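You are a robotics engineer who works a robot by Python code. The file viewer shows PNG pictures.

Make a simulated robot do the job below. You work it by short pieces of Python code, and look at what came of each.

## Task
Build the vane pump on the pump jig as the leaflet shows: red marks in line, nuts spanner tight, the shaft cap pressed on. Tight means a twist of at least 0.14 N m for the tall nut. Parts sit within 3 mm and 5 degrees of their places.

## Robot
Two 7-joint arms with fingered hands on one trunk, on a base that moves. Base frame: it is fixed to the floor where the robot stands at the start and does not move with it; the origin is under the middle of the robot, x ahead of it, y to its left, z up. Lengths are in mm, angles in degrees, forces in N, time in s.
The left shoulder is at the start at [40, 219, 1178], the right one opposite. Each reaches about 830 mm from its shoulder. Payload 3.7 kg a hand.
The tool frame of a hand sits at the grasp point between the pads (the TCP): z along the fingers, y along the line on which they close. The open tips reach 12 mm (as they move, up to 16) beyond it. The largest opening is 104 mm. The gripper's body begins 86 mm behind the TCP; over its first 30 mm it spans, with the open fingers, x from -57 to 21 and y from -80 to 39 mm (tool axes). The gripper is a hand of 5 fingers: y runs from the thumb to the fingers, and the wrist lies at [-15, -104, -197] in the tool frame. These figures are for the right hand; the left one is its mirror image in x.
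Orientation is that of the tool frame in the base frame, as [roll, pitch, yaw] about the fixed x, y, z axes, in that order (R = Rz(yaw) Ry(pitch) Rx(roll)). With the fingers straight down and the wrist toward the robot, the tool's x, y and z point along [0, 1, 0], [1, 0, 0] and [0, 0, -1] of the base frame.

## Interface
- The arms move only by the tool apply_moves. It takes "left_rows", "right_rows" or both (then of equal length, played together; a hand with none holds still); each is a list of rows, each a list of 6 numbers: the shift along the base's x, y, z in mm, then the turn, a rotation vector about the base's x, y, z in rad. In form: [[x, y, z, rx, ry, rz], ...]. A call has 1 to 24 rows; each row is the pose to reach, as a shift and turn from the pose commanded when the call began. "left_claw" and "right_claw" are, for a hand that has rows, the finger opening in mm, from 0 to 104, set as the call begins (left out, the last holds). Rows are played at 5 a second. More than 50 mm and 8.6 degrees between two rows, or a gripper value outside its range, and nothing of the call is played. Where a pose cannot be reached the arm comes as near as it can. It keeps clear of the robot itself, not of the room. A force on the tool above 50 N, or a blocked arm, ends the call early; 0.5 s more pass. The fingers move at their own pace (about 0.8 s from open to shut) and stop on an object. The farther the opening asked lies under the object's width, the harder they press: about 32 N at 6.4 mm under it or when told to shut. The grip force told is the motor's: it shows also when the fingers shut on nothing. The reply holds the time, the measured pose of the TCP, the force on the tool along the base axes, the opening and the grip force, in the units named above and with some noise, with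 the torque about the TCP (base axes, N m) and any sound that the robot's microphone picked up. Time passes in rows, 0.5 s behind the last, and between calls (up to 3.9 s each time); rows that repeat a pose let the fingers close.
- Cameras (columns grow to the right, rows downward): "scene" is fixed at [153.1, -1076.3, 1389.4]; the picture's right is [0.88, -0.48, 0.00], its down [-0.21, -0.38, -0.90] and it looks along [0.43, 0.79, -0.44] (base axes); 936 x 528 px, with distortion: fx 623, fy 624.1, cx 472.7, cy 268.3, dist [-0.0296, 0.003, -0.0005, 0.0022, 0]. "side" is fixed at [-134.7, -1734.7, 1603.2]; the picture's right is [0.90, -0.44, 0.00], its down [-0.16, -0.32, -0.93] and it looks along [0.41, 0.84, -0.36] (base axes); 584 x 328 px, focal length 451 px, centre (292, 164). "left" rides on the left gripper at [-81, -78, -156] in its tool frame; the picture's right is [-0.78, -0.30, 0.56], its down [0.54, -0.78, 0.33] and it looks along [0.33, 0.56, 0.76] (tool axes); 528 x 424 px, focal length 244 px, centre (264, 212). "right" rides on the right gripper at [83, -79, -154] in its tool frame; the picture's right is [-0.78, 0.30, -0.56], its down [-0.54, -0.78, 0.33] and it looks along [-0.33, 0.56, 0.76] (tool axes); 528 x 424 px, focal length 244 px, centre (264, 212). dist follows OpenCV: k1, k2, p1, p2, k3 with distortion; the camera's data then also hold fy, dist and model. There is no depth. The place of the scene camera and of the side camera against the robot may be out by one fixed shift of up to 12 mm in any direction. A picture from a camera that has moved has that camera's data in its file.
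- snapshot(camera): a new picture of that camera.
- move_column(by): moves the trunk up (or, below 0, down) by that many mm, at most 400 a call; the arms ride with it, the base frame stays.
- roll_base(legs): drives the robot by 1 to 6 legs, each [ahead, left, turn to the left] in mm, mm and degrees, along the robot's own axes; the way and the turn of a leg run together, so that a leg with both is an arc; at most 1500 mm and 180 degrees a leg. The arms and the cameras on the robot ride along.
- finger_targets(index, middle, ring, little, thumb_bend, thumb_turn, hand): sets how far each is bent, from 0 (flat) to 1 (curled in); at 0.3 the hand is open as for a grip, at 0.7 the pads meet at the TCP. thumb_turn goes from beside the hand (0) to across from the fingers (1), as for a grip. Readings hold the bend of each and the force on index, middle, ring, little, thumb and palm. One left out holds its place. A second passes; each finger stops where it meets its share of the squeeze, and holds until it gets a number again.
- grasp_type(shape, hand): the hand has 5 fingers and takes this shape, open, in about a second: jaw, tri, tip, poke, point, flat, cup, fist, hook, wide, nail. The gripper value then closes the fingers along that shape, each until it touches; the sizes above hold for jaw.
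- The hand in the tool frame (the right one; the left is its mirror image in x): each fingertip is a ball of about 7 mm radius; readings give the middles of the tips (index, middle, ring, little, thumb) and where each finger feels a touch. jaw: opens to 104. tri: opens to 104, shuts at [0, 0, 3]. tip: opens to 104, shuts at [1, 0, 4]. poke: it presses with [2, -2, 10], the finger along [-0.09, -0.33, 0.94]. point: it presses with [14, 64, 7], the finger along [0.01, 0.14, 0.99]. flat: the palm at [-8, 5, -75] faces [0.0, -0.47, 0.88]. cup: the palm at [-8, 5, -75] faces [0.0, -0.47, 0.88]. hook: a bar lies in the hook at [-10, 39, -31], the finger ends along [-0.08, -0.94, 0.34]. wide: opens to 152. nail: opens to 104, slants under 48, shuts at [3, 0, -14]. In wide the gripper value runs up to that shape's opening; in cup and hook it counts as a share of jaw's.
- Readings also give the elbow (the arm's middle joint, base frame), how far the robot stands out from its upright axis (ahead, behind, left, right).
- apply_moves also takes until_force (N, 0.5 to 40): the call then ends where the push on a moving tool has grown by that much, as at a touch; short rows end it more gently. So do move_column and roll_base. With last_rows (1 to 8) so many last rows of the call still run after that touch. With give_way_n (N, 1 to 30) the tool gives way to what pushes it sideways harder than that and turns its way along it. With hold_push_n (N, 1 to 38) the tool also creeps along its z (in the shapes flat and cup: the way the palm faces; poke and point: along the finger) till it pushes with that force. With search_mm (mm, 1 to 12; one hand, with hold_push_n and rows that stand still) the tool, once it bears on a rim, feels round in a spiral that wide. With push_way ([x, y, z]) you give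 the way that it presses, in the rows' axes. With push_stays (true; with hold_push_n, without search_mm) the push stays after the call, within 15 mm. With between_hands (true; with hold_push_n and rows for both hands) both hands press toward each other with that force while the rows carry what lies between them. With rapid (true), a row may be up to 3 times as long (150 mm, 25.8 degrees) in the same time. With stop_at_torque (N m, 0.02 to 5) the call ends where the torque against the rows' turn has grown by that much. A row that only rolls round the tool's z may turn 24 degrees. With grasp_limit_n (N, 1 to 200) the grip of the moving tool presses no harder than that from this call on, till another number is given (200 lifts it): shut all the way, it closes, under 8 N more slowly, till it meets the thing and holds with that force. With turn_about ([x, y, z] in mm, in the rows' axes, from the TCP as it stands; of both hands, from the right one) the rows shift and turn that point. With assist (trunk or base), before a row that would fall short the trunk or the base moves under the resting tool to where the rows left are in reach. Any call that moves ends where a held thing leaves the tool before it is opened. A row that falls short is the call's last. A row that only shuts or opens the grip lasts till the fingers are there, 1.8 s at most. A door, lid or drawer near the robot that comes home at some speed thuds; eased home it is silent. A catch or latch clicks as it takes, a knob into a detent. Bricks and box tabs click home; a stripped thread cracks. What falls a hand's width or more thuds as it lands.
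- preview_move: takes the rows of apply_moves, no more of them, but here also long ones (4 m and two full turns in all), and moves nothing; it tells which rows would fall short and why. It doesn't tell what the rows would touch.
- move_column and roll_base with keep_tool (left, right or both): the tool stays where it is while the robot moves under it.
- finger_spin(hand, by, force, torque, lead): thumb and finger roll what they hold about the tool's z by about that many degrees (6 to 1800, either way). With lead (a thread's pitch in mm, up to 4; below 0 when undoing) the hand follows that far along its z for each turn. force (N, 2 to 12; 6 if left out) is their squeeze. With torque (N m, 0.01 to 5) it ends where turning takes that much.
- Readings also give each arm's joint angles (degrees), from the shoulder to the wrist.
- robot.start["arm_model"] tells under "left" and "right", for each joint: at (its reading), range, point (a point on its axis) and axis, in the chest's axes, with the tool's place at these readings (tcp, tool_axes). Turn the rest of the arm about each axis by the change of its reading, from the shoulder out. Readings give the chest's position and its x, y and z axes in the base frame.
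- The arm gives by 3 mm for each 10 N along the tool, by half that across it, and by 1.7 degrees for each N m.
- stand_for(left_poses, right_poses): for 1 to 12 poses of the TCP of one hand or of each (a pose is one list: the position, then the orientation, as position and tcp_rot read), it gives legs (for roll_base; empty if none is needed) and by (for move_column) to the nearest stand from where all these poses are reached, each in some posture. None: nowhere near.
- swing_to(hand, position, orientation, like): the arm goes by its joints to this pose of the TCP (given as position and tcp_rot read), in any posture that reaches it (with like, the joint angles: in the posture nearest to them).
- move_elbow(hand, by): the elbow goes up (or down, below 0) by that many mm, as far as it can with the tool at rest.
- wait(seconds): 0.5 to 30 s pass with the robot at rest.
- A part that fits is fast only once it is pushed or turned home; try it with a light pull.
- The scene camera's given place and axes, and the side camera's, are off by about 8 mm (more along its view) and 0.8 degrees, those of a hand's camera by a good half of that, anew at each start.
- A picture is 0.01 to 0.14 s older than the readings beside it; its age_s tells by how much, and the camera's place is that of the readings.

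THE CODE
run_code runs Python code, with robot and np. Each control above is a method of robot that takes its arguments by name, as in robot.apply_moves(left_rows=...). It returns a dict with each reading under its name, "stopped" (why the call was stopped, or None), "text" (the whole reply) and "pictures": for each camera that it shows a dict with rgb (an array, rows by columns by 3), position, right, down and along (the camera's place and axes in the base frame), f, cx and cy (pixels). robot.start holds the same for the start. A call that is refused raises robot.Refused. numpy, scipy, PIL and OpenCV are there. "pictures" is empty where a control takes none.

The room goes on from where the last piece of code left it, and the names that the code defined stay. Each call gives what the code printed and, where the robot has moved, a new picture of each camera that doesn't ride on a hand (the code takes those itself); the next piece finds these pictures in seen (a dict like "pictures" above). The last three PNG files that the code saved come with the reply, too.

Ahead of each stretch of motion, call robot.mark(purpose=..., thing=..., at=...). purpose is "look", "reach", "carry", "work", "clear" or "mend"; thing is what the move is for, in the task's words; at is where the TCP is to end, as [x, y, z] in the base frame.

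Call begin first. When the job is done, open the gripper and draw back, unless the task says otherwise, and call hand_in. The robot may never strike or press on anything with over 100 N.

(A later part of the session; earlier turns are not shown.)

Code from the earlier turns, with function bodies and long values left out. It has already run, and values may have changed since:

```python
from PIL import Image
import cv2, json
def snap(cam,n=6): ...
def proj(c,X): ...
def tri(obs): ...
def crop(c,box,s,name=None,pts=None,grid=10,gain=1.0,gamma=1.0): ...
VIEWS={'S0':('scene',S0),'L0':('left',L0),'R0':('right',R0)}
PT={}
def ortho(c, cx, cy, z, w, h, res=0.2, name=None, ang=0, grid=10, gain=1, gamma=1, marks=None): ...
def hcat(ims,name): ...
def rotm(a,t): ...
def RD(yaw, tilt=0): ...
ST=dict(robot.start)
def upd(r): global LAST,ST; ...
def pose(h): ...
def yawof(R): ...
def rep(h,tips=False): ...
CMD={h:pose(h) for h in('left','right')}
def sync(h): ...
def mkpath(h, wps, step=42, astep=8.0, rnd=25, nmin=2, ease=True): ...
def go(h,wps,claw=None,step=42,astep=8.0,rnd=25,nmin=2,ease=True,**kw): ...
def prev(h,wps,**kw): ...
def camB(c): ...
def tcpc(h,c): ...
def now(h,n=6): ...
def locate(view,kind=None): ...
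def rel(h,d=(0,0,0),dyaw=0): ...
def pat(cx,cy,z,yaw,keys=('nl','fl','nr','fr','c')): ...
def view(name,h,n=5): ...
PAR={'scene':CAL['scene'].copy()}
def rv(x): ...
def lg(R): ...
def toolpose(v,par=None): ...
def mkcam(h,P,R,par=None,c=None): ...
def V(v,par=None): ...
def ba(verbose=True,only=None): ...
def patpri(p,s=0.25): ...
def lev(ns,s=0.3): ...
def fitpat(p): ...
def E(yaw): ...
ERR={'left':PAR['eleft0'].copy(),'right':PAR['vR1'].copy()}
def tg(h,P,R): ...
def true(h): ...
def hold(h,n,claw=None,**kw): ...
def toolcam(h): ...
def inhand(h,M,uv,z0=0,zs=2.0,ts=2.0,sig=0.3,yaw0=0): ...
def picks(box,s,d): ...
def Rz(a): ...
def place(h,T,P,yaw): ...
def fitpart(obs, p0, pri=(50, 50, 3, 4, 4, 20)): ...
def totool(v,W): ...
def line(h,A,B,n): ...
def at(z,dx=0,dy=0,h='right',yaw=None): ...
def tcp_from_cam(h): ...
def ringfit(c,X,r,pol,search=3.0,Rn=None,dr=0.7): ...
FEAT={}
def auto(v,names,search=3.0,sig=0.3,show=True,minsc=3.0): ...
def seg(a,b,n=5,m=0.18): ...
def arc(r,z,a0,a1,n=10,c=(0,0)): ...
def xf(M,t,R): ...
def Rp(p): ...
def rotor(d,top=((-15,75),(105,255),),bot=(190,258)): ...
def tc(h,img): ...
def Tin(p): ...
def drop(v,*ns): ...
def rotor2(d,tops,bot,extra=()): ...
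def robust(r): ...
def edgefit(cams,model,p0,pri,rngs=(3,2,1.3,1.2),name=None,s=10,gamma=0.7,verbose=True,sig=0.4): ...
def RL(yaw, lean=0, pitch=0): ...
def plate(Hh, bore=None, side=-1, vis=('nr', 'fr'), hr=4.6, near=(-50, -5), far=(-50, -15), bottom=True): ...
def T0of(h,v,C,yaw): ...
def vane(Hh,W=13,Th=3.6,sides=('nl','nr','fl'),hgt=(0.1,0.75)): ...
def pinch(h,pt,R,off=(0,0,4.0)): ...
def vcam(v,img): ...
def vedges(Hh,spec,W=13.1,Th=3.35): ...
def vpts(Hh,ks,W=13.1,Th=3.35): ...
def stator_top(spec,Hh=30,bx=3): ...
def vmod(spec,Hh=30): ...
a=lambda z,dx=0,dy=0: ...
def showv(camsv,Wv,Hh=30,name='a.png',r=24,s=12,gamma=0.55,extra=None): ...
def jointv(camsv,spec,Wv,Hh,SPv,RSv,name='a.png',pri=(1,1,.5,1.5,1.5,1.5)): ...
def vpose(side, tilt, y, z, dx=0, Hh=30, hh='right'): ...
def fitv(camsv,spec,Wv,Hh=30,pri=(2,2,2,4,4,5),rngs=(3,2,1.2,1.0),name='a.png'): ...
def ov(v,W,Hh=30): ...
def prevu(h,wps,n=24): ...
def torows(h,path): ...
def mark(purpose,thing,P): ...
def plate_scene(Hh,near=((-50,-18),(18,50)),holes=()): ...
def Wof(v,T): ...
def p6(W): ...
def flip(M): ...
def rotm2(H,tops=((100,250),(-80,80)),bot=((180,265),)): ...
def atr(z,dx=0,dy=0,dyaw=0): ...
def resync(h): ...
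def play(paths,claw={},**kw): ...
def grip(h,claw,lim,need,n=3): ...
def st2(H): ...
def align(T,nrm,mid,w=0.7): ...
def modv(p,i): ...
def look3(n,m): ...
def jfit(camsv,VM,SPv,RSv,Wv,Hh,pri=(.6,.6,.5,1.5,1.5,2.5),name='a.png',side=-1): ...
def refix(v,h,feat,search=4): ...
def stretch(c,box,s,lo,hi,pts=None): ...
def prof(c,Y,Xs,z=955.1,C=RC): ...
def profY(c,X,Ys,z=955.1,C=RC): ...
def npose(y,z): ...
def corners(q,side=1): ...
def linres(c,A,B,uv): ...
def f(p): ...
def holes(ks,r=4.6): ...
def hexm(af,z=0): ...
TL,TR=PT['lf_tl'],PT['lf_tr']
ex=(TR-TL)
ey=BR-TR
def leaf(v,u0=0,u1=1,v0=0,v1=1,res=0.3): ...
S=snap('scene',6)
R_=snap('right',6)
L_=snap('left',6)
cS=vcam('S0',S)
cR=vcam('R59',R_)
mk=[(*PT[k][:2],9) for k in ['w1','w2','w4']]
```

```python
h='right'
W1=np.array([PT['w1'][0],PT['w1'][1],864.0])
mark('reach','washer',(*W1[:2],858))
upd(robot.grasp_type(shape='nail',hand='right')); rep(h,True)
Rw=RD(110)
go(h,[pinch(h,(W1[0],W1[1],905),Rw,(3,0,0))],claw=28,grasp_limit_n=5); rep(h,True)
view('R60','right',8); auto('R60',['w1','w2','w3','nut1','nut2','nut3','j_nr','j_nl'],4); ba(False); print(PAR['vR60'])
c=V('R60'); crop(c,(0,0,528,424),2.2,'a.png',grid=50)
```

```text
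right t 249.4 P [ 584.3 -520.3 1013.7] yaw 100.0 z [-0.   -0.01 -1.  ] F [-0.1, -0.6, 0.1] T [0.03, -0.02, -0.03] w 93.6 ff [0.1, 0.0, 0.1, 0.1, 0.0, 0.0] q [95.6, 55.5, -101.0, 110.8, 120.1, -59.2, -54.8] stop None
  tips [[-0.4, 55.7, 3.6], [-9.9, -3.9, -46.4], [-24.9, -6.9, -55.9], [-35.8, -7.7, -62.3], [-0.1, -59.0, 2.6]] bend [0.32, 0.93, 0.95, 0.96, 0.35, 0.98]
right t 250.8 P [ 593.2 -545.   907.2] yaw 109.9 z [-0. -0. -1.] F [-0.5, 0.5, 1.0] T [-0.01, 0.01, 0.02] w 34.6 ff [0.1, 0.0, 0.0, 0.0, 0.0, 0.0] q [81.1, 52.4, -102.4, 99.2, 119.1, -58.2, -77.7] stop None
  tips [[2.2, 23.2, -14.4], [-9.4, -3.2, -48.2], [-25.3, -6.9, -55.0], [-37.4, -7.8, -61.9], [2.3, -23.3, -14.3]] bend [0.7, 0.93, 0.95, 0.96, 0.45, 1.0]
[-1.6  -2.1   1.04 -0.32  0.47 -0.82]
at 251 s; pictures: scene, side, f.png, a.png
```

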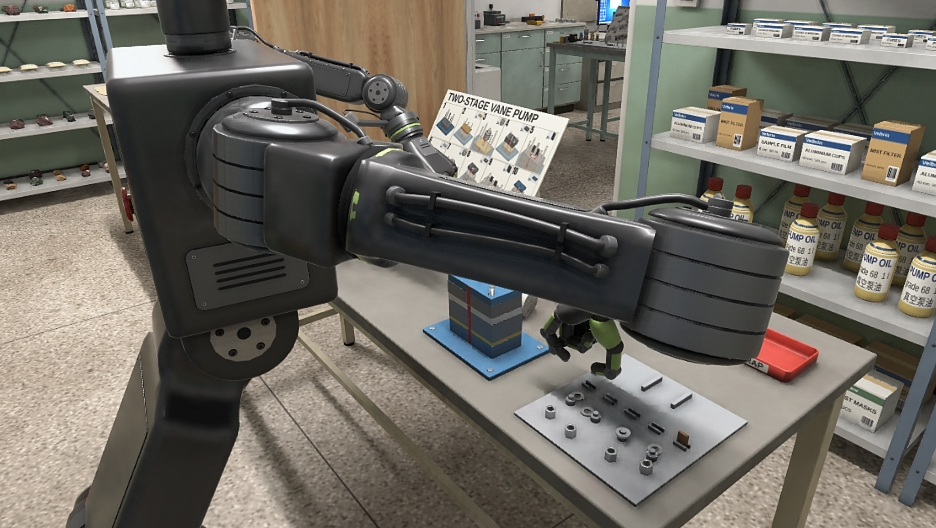

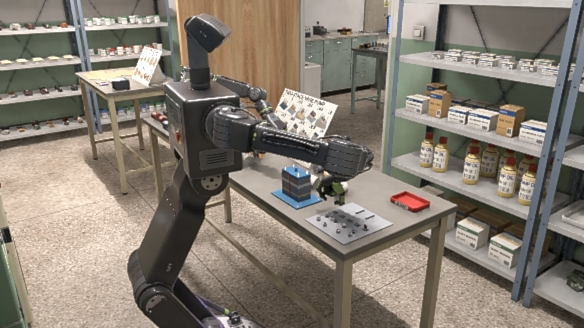

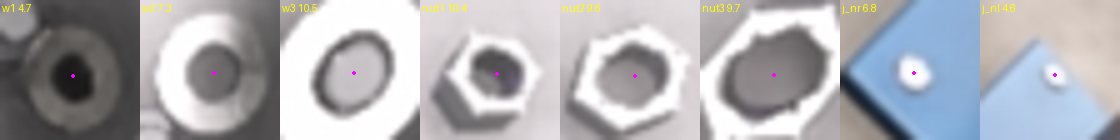

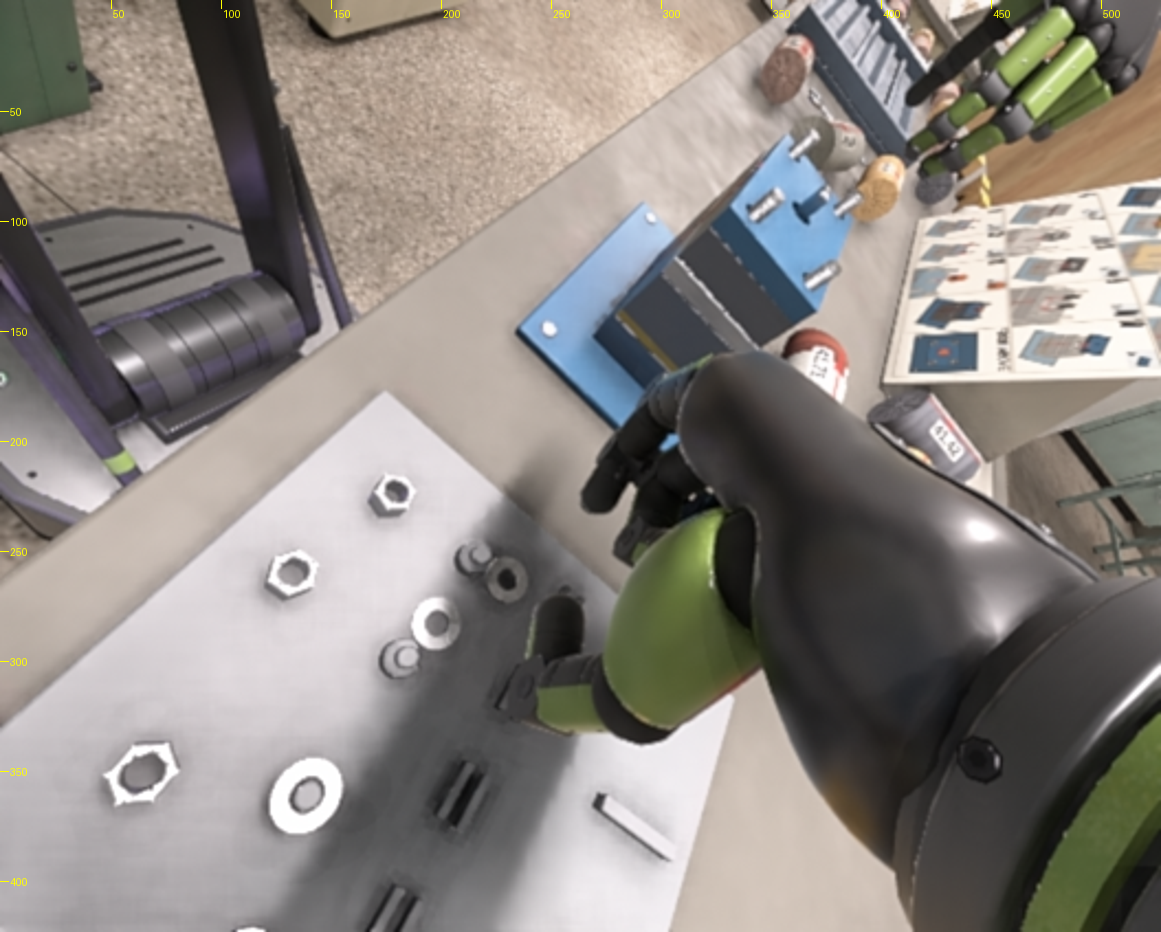

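```python
r=robot.snapshot(camera='scene'); print({k:v for k,v in r.items() if k not in('pictures','text')})
S=snap('scene',8); cS=vcam('S0',S)
P,R=toolpose('R60'); tp=P+np.array(ST['right_fingertips'])@R.T
print(tp, P)
sd=snap('side',8)
hcat([crop(cS,(530,300,650,440),7,grid=20,gamma=0.7,pts=proj(cS,tp)),crop(V('R60'),(200,190,320,350),6,grid=20,gamma=0.7,pts=proj(V('R60'),tp))],'a.png')
crop(sd,(305,165,365,225),12,'b.png',gamma=0.7)
```

```text
{'stopped': None, 'taken': ''}
[[ 583.74 -524.6   921.05]
 [ 603.61 -545.41  954.9 ]
 [ 619.82 -543.46  961.71]
 [ 631.49 -540.17  968.61]
 [ 599.5  -568.35  921.03]] [ 593.73 -545.68  906.69]
at 251 s; pictures: a.png, b.png
```

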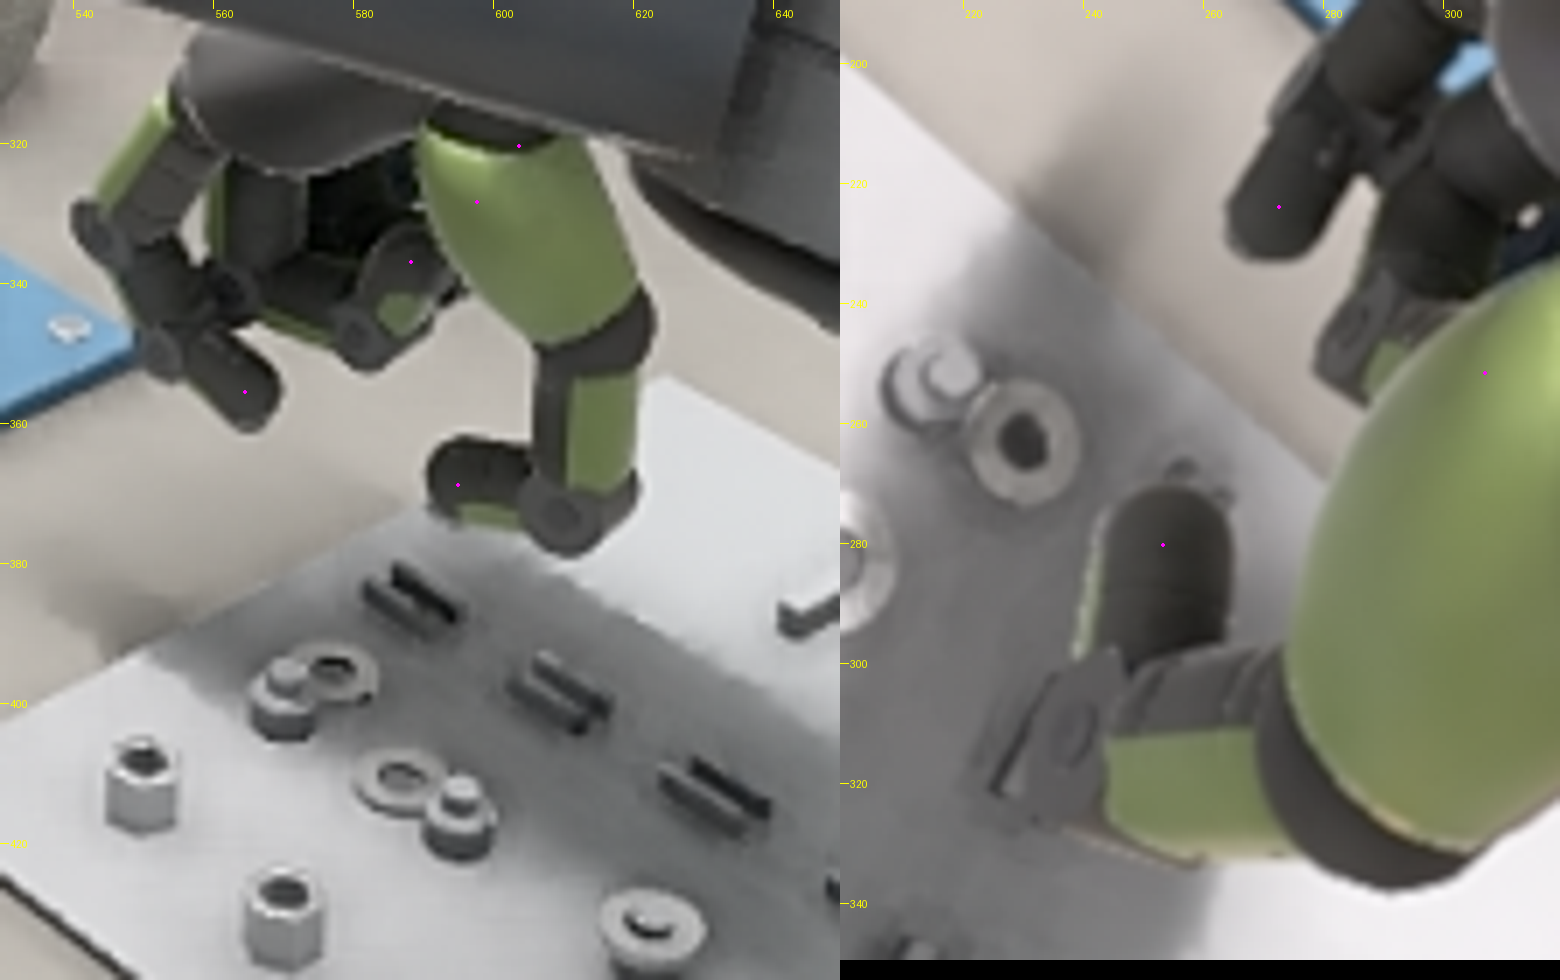

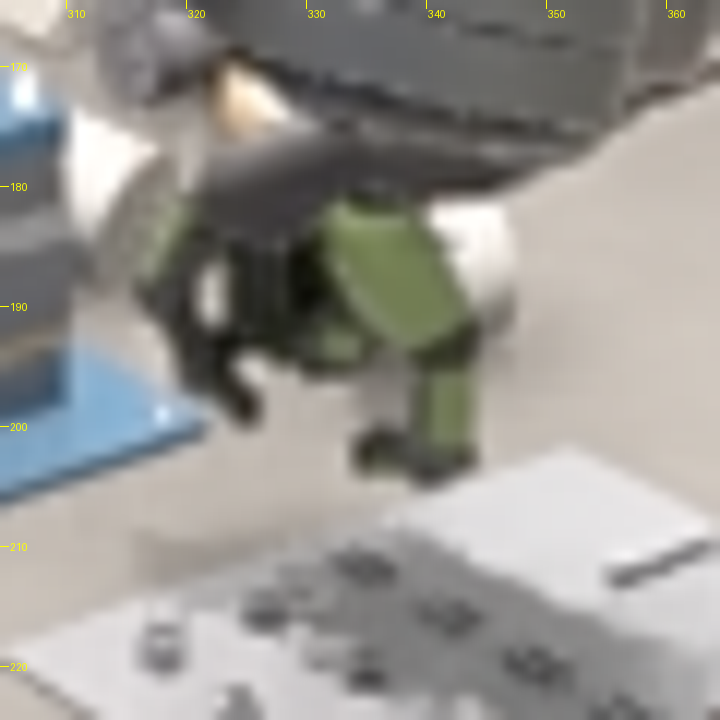

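```python
ERR['right']=PAR['vR60'].copy(); print(PT['w1'],PT['w2'],PT['w3'],PT['w4'],PT['p1'],PT['p2'])
X,e=tri([(cS,(608.8,373.1)),(V('R60'),(237.8,312.8))]); print('thumb IP side in tool',R.T@(X-P),e)
W1=PT['w1'].copy()
go(h,[pinch(h,(W1[0],W1[1],861.5),Rw,(2.5,0,0))],step=22,until_force=4); rep(h,True)
hold(h,4,hold_push_n=3); rep(h,True)
view('R61','right',6); S=snap('scene',6); cS=vcam('S0',S)
hcat([crop(cS,(530,330,650,440),7,grid=20,gamma=0.7),crop(VIEWS['R61'][1],(200,190,320,350),6,grid=20,gamma=0.7)],'a.png')
```

```text
[ 591.52 -546.47  867.56] [ 583.42 -578.66  867.71] [ 589.58 -639.46  875.26] [ 609.37 -674.76  867.37] [ 575.65 -552.47  877.41] [ 582.29 -595.71  877.05]
thumb IP side in tool [  9.34 -47.26 -22.3 ] [array([0.3, 0. ]), array([-0.1, -0.7])]
right t 253.2 P [ 594.1 -545.2  862.1] yaw 109.9 z [-0. -0. -1.] F [0.0, -0.5, -0.3] T [0.01, 0.03, 0.0] w 28.2 ff [0.0, 0.0, 0.0, 0.0, 0.1, 0.0] q [76.4, 50.0, -103.8, 94.8, 118.5, -54.7, -82.0] stop None
  tips [[2.0, 21.6, -14.2], [-9.4, -3.0, -47.3], [-25.3, -6.9, -55.0], [-36.5, -7.7, -61.7], [1.7, -22.0, -15.5]] bend [0.71, 0.93, 0.95, 0.96, 0.5, 1.0]
right t 254.2 P [ 594.2 -545.   858.4] yaw 109.9 z [-0. -0. -1.] F [-0.4, 0.5, 1.7] T [0.0, 0.01, -0.01] w 28.1 ff [1.1, 0.0, 0.0, 0.0, 0.3, 0.0] q [75.7, 49.8, -103.7, 94.3, 118.4, -54.4, -82.4] stop None
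  tips [[2.0, 21.6, -14.2], [-9.4, -3.0, -47.3], [-25.3, -6.9, -55.0], [-36.5, -7.7, -61.7], [1.7, -22.0, -15.5]] bend [0.71, 0.93, 0.95, 0.96, 0.5, 1.0]
at 254 s; pictures: scene, side, a.png
```

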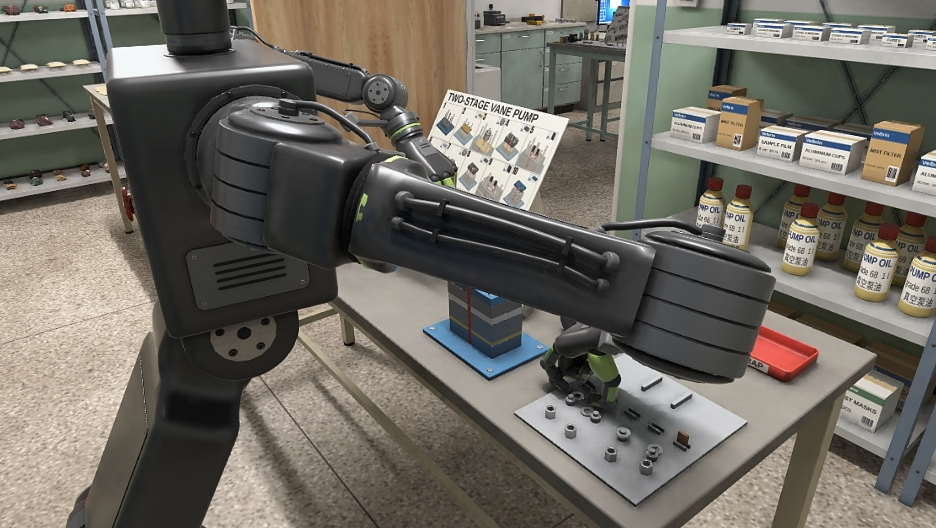

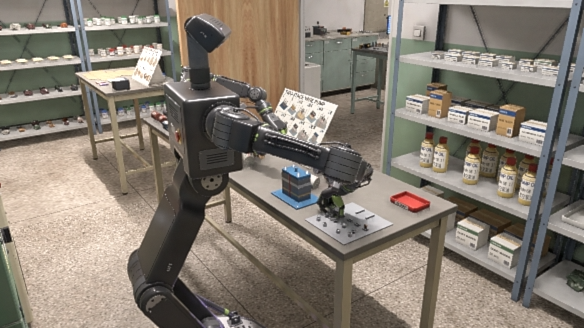

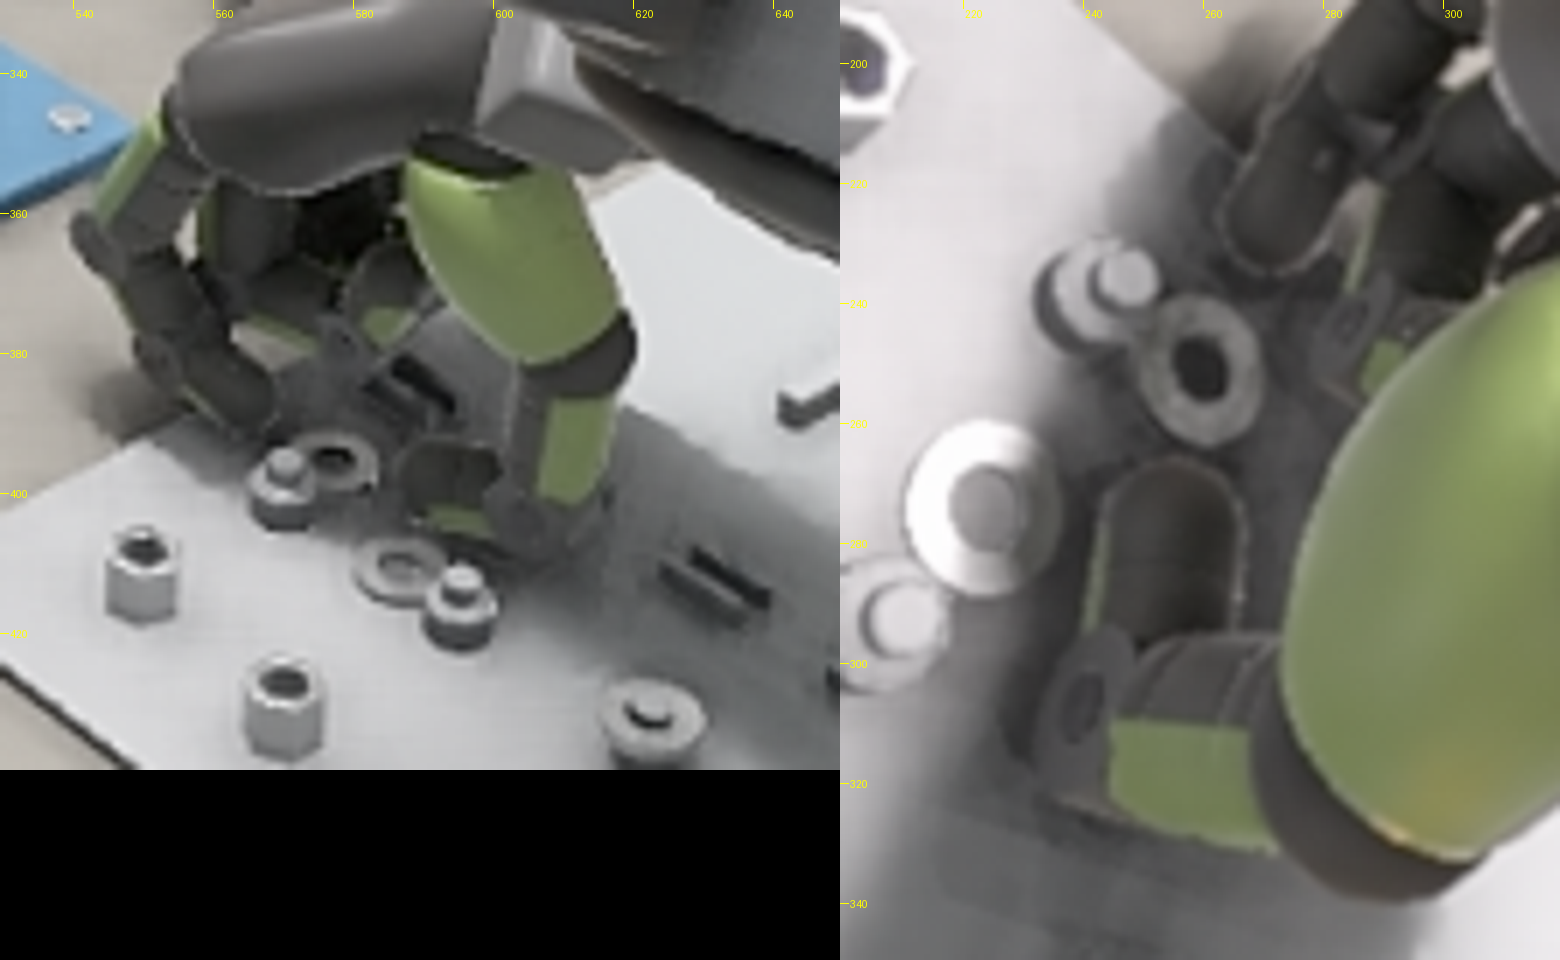

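```python
print(CMD[h][0],true(h)[0])
hold(h,5,claw=0,grasp_limit_n=5,hold_push_n=3); rep(h,True); print(CMD[h][0])
view('R62','right',6); S=snap('scene',6); cS=vcam('S0',S)
hcat([crop(cS,(530,330,650,440),7,grid=20,gamma=0.7),crop(VIEWS['R62'][1],(200,190,320,350),6,grid=20,gamma=0.7)],'a.png')
```

```text
[ 595.47 -543.52  856.74] [ 593.87 -545.62  857.78]
right t 256.4 P [ 594.3 -545.8  858.7] yaw 109.9 z [-0. -0. -1.] F [0.4, 0.2, 3.2] T [0.02, 0.02, -0.01] w 10.9 ff [7.8, 0.0, 0.0, 0.0, 6.0, 0.1] q [75.7, 49.7, -103.6, 94.2, 118.5, -54.5, -82.4] stop None
  tips [[3.4, 11.6, -12.2], [-8.5, -3.1, -56.4], [-24.7, -6.7, -62.9], [-34.9, -7.0, -67.8], [3.5, -15.0, -14.6]] bend [0.74, 0.99, 1.0, 1.0, 0.5, 1.0]
[ 595.47 -543.52  858.39]
at 256 s; pictures: scene, side, a.png
```

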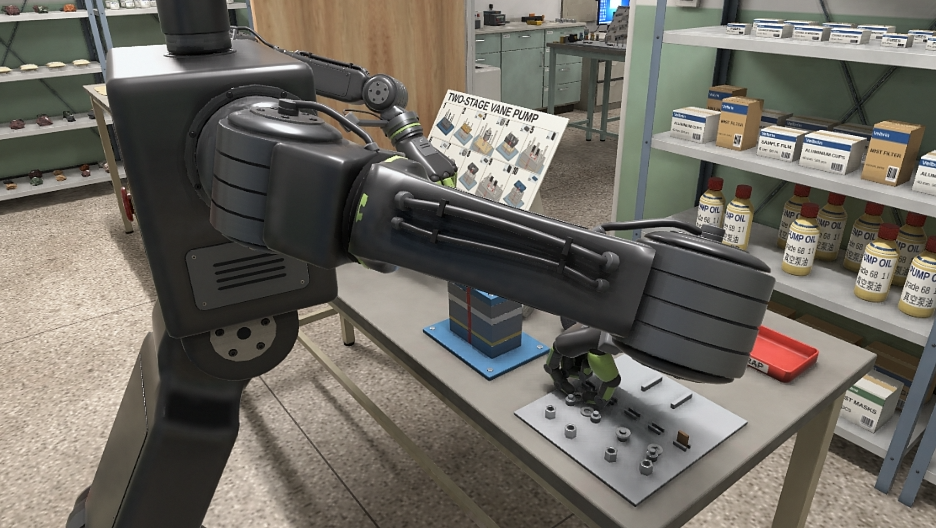

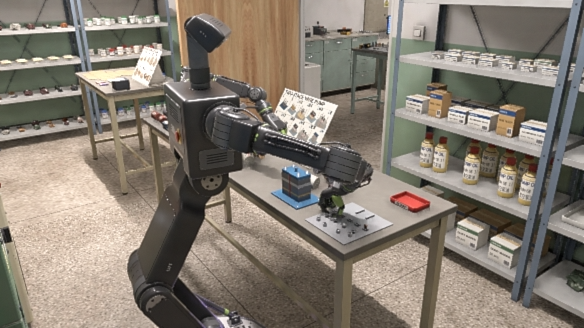

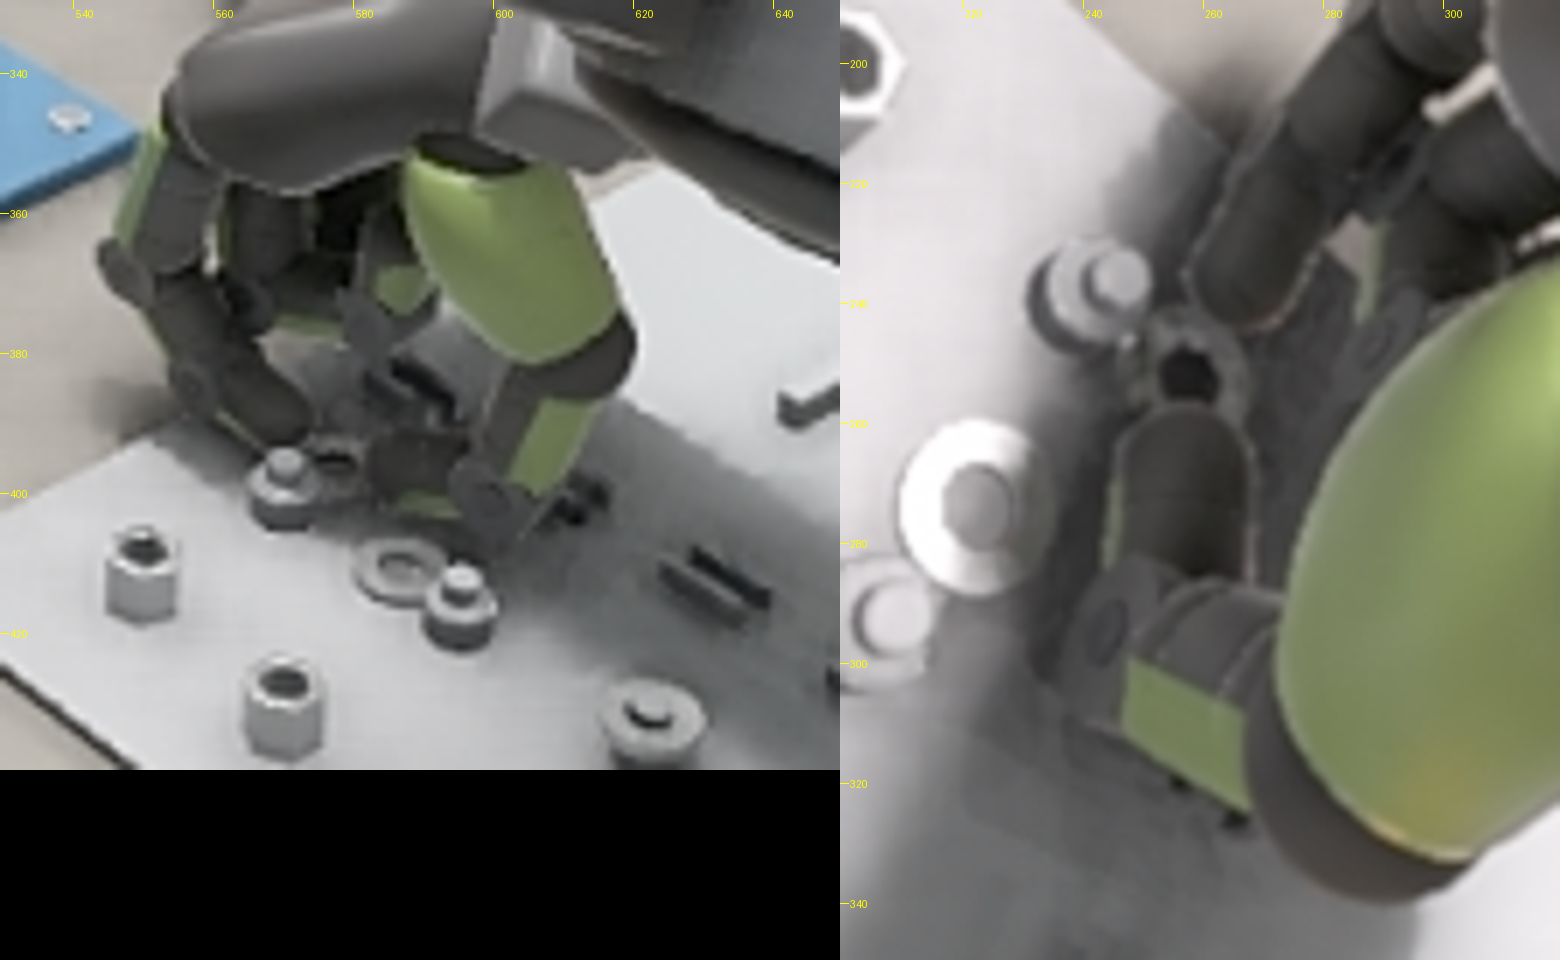

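```python
mark('carry','washer',(PT['st_nr'][0],PT['st_nr'][1],962))
go(h,[rel(h,(0,0,32))],step=8,ease=False); rep(h,True)
view('R63','right',10); S=snap('scene',10); cS=vcam('S0',S)
hcat([crop(cS,(530,310,650,420),7,grid=20,gamma=0.7),crop(VIEWS['R63'][1],(220,210,300,300),10,grid=20,gamma=0.7)],'a.png')
```

```text
right t 258.1 P [ 594.1 -544.   890.8] yaw 109.9 z [-0. -0. -1.] F [-0.8, -1.1, -0.2] T [0.04, 0.03, 0.0] w 10.7 ff [5.2, 0.0, 0.1, 0.0, 5.2, 0.0] q [78.7, 51.5, -102.2, 97.7, 118.3, -57.1, -78.9] stop None
  tips [[3.4, 11.6, -12.2], [-8.7, -3.3, -56.8], [-25.6, -4.7, -64.6], [-37.0, -7.0, -69.6], [3.5, -15.0, -14.6]] bend [0.74, 1.0, 1.0, 1.0, 0.5, 1.0]
at 258 s; pictures: scene, side, a.png
```

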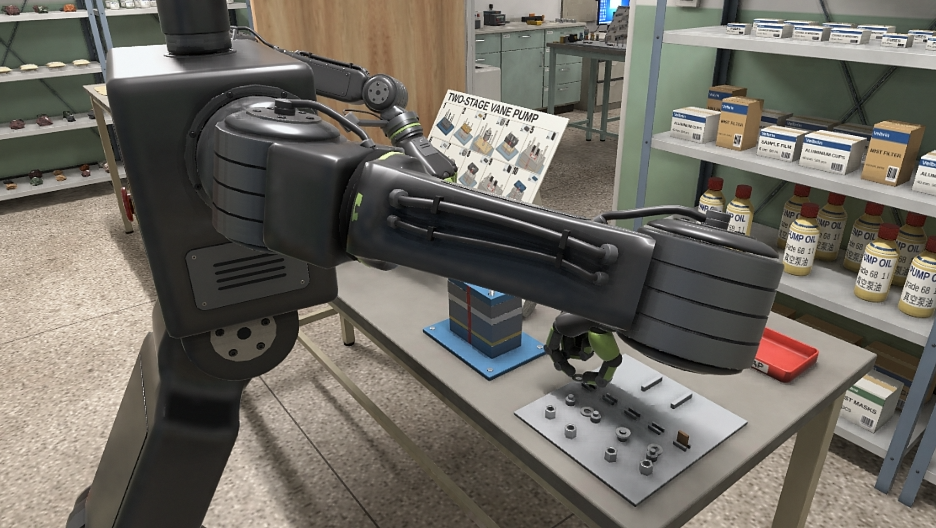

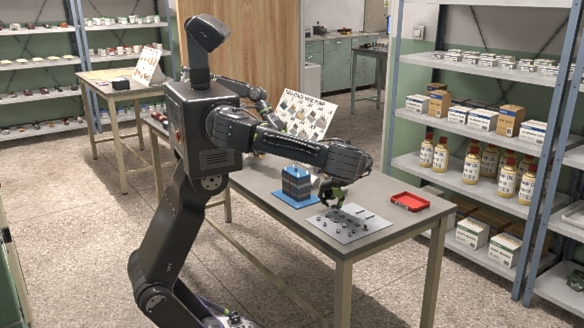

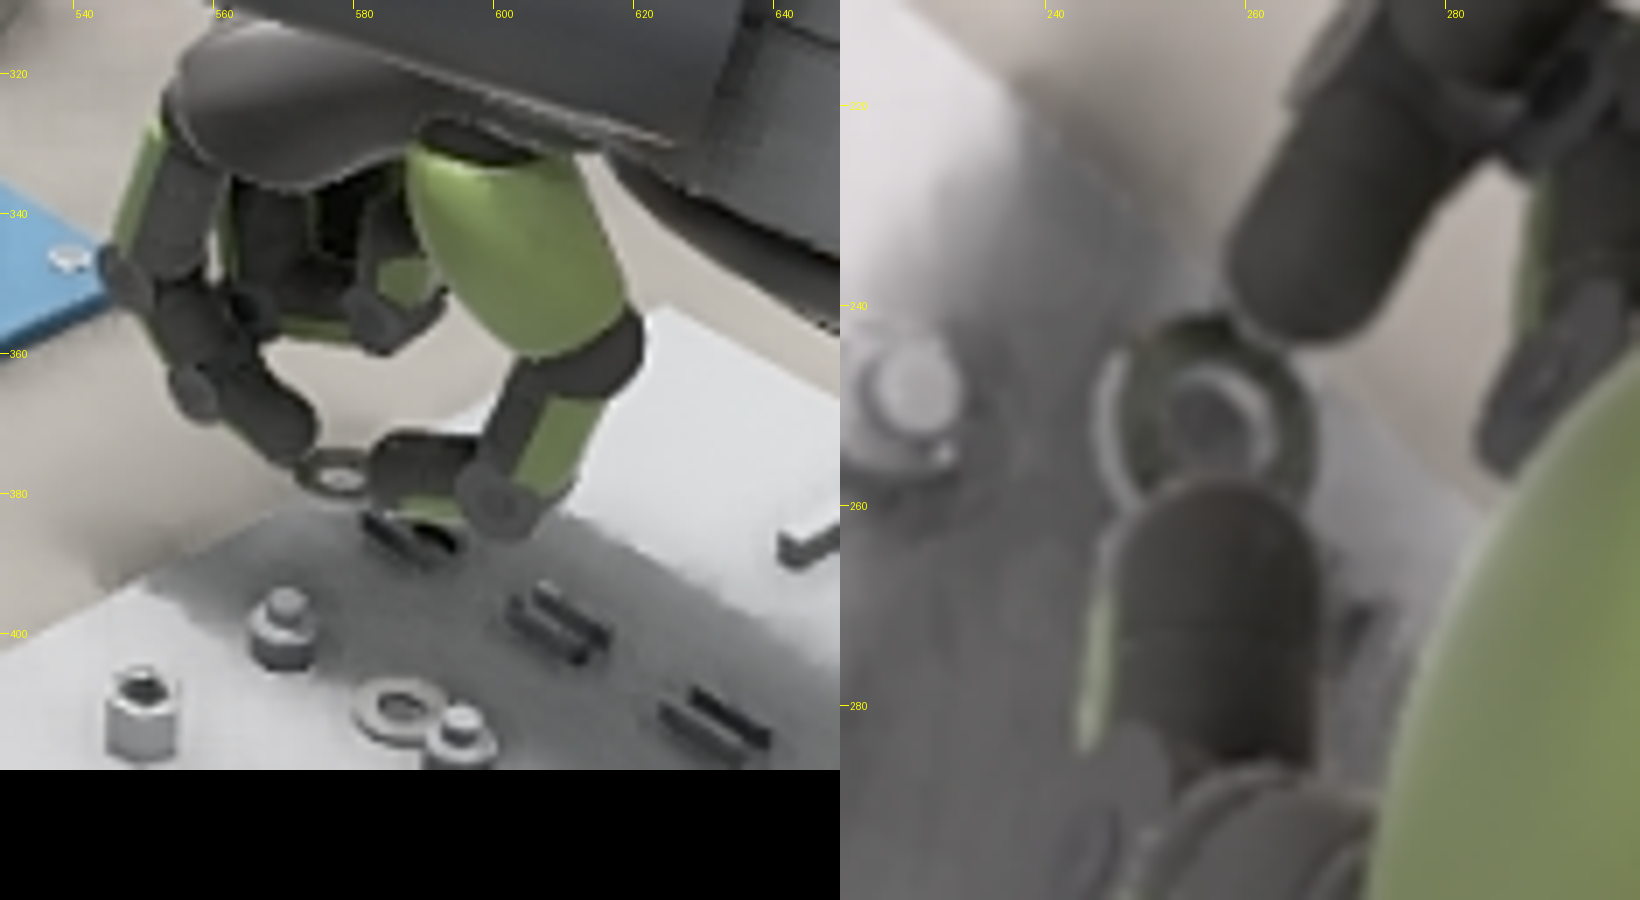

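```python
auto('R63',['w2','w3','nut1','nut2','nut3','j_nr','j_nl'],4,show=False); ba(False); print(PAR['vR63']); ERR[h]=PAR['vR63'].copy()
P,R=toolpose('R63'); cR=V('R63')
def washm(p,i,R=R):
    # local frame: z up, x along tool x, y along -tool y (thumb side +y)
    B=np.stack([R[:,0],-R[:,1],-R[:,2]],1); B=rv([p[3],p[4],0])@B
    if i==0: M=np.vstack([arc(9,0,-60,35,7),arc(9,0,150,225,6),arc(4.2,0,140,330,8),arc(9,-2.2,-30,35,4)])
    else: M=np.vstack([arc(9,0,150,250,6),arc(4.2,0,170,300,5),arc(9,-2.2,-40,40,6)])
    return xf(M,p[:3],B)
X,e=tri([(cS,(578,377.2)),(cR,(257.2,251.3))]); print(X,e,R.T@(X-P))
pw=edgefit([cR,cS],washm,[*X,0,0],[2,2,2,15,15],name='a.png',s=22,rngs=(1.5,1.2,1,1)); print(R.T@(pw[:3]-P))
```

```text
[-2.01 -1.11 -1.27 -0.51  0.51 -0.91]
[ 589.74 -547.63  898.75] [array([-0.2, -0.1]), array([-0.1,  0.5])] [ 4.54 -1.58 -9.62]
edgefit [ 591.25 -546.86  896.73   -0.5     0.92] 
   sd [0.17 0.41 0.49 2.36 2.3 ] rms px 0.28
[ 2.86 -1.37 -7.6 ]
at 258 s; pictures: a.png
```

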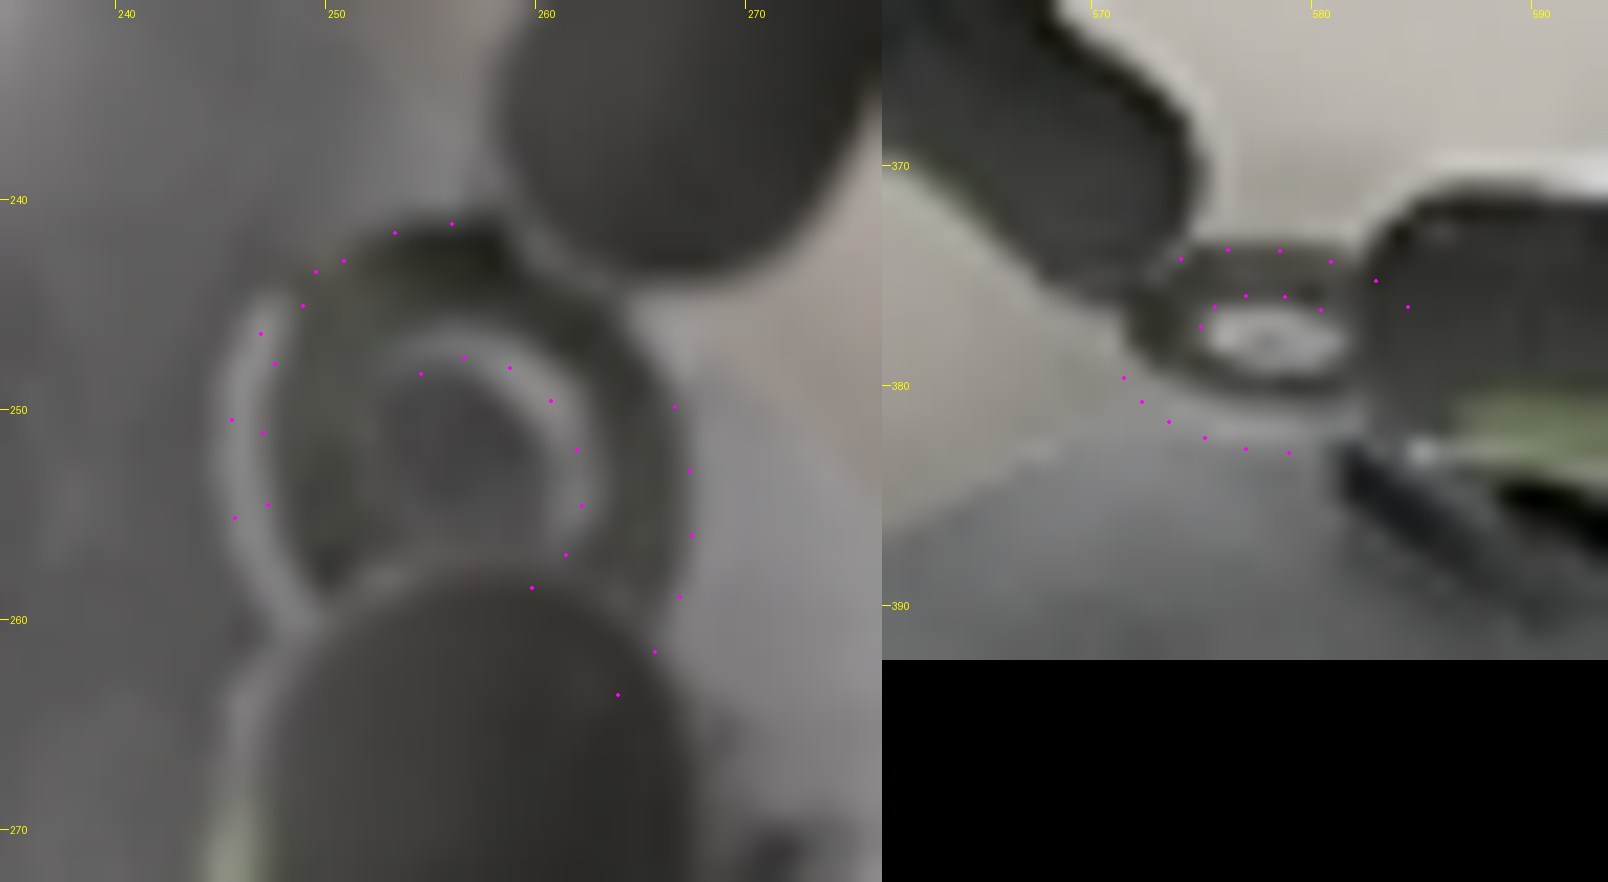

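```python
def washB(R): return np.stack([R[:,0],-R[:,1],-R[:,2]],1)
def washm2(p,i):
    B=rv([p[3],p[4],0])@washB(R); ro,ri,t=p[5:8]
    if i==0: M=np.vstack([arc(ro,0,-45,40,7),arc(ro,0,150,220,6),arc(ri,0,150,290,8),arc(ro,-t,-15,45,4),arc(ri,-t,170,270,5)])
    else: M=np.vstack([arc(ro,0,185,235,4),arc(ri,0,170,280,5),arc(ri,0,-10,70,4),arc(ro,0,-30,50,5)])
    return xf(M,p[:3],B)
pw=edgefit([cR,cS],washm2,[*X,0,0,9,4.7,2.8],[2,2,2,15,15,.3,.5,.6],name='a.png',s=22,rngs=(1,0.9,.9,.9)); print(R.T@(pw[:3]-P))
```

```text
edgefit [ 590.6  -547.31  898.13   -1.15    0.78    8.84    4.78    3.47] 
   sd [0.18 0.31 0.38 1.72 2.12 0.16 0.14 0.28] rms px 0.15
[ 3.62 -1.57 -9.  ]
at 258 s; pictures: a.png
```

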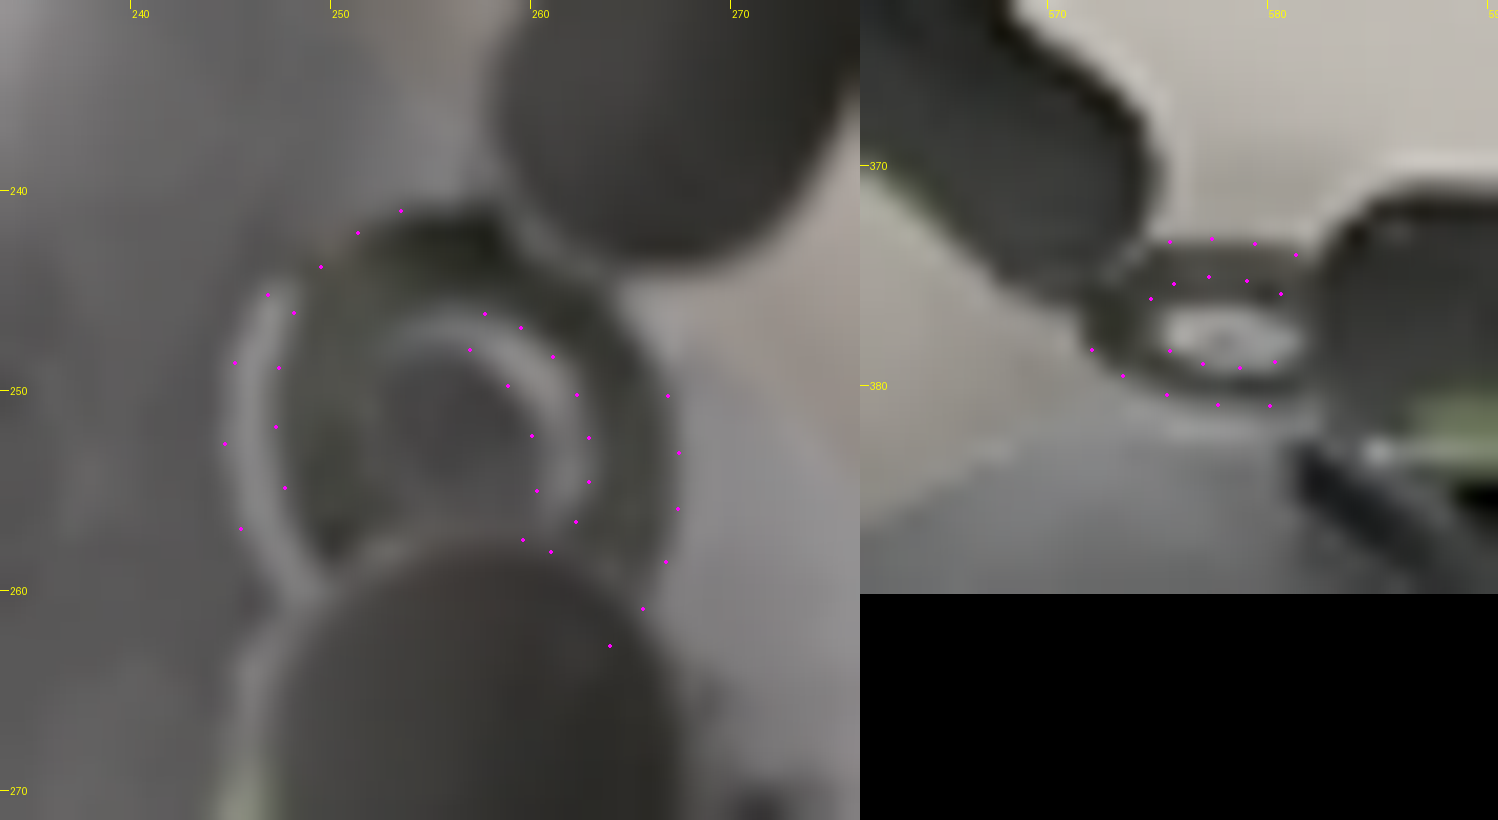

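```python
TW=R.T@(pw[:3]-P)
STUD={k:PT[k].copy() for k in ['st_nl','st_fl','st_nr','st_fr']}; print(STUD)
def over(st,z,yaw,t,dx=0,dy=0): return pinch(h,(PT[st][0]+dx,PT[st][1]+dy,z),RD(yaw),t)
ERR[h]=np.array([-1.2,-1.6,-0.5,-.2,.5,-.8])
mark('carry','washer',over('st_fl',970.5,110,TW))
wps=[tg(h,(594,-540,950),110),tg(h,(586,-480,1003),110),over('st_fl',1010,110,TW,3,-22),over('st_fl',989,110,TW)]
prevu(h,wps)
go(h,wps,step=36); rep(h,True)
def look4(n,m,t):
    view('R%d'%n,'right',10); view('L%d'%m,'left',10); S=snap('scene',10)
    auto('R%d'%n,['j_nl','j_fl','j_nr','st_nl','st_nr'],3,show=True,minsc=5); PAR['vL%d'%m]=PAR['vL72'].copy(); auto('L%d'%m,['j_nl','j_fl','j_nr','st_nl'],3,minsc=5,show=False); ba(False); print(PAR['vR%d'%n],PAR['vL%d'%m])
    P,R=toolpose('R%d'%n)
    return [V('R%d'%n),V('L%d'%m),vcam('S0',S)],P+R@t,P,R
cams,Xw,P,R=look4(64,73,TW); print(Xw,PT['st_fl'])
def show3(cams,X,pts,name='a.png',half=(24,24,18),s=(11,11,14)):
    ims=[]
    for c,hf,ss in zip(cams,half,s):
        u=proj(c,X)[0].astype(int); ims.append(crop(c,(u[0]-hf,u[1]-hf,u[0]+hf,u[1]+hf),ss,pts=None if pts is None else proj(c,pts),gamma=0.7))
    hcat(ims,name)
pts=np.vstack([arc(9,0,0,330,12)[:,:3]+Xw,arc(3.2,0,0,315,8)[:,:3]+PT['st_fl']])
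show3(cams,Xw,pts)
```

```text
{'st_nl': array([ 529.11, -322.41,  980.63]), 'st_fl': array([ 566.49, -316.26,  980.56]), 'st_nr': array([ 542.2 , -403.26,  980.64]), 'st_fr': array([ 579.48, -397.21,  980.79])}
9 rows: every row is in reach
right fingertips at the last pose, as now bent (base frame): [[562.0, -303.0, 992.0], [579.0, -313.0, 1036.0], [595.0, -310.0, 1043.0], [607.0, -307.0, 1048.0], [572.0, -329.0, 994.0]]
right t 261.4 P [ 571.5 -313.8  979.4] yaw 109.9 z [-0. -0. -1.] F [0.5, 0.5, 0.9] T [0.01, 0.01, 0.01] w 10.6 ff [5.1, 0.1, 0.0, 0.0, 5.1, 0.0] q [91.1, 20.2, -101.6, 99.1, 113.4, -48.6, -42.2] stop None
  tips [[3.4, 11.6, -12.2], [-8.7, -3.3, -56.8], [-25.6, -4.7, -64.6], [-37.0, -7.0, -69.6], [3.5, -15.0, -14.6]] bend [0.74, 1.0, 1.0, 1.0, 0.5, 1.0]
[-0.34 -2.06 -1.46 -0.39  0.49 -0.87] [-1.87  0.45  2.   -0.08  0.13  0.13]
[ 567.35 -316.69  988.05] [ 566.46 -316.23  980.59]
at 261 s; pictures: scene, side, f.png, a.png
```

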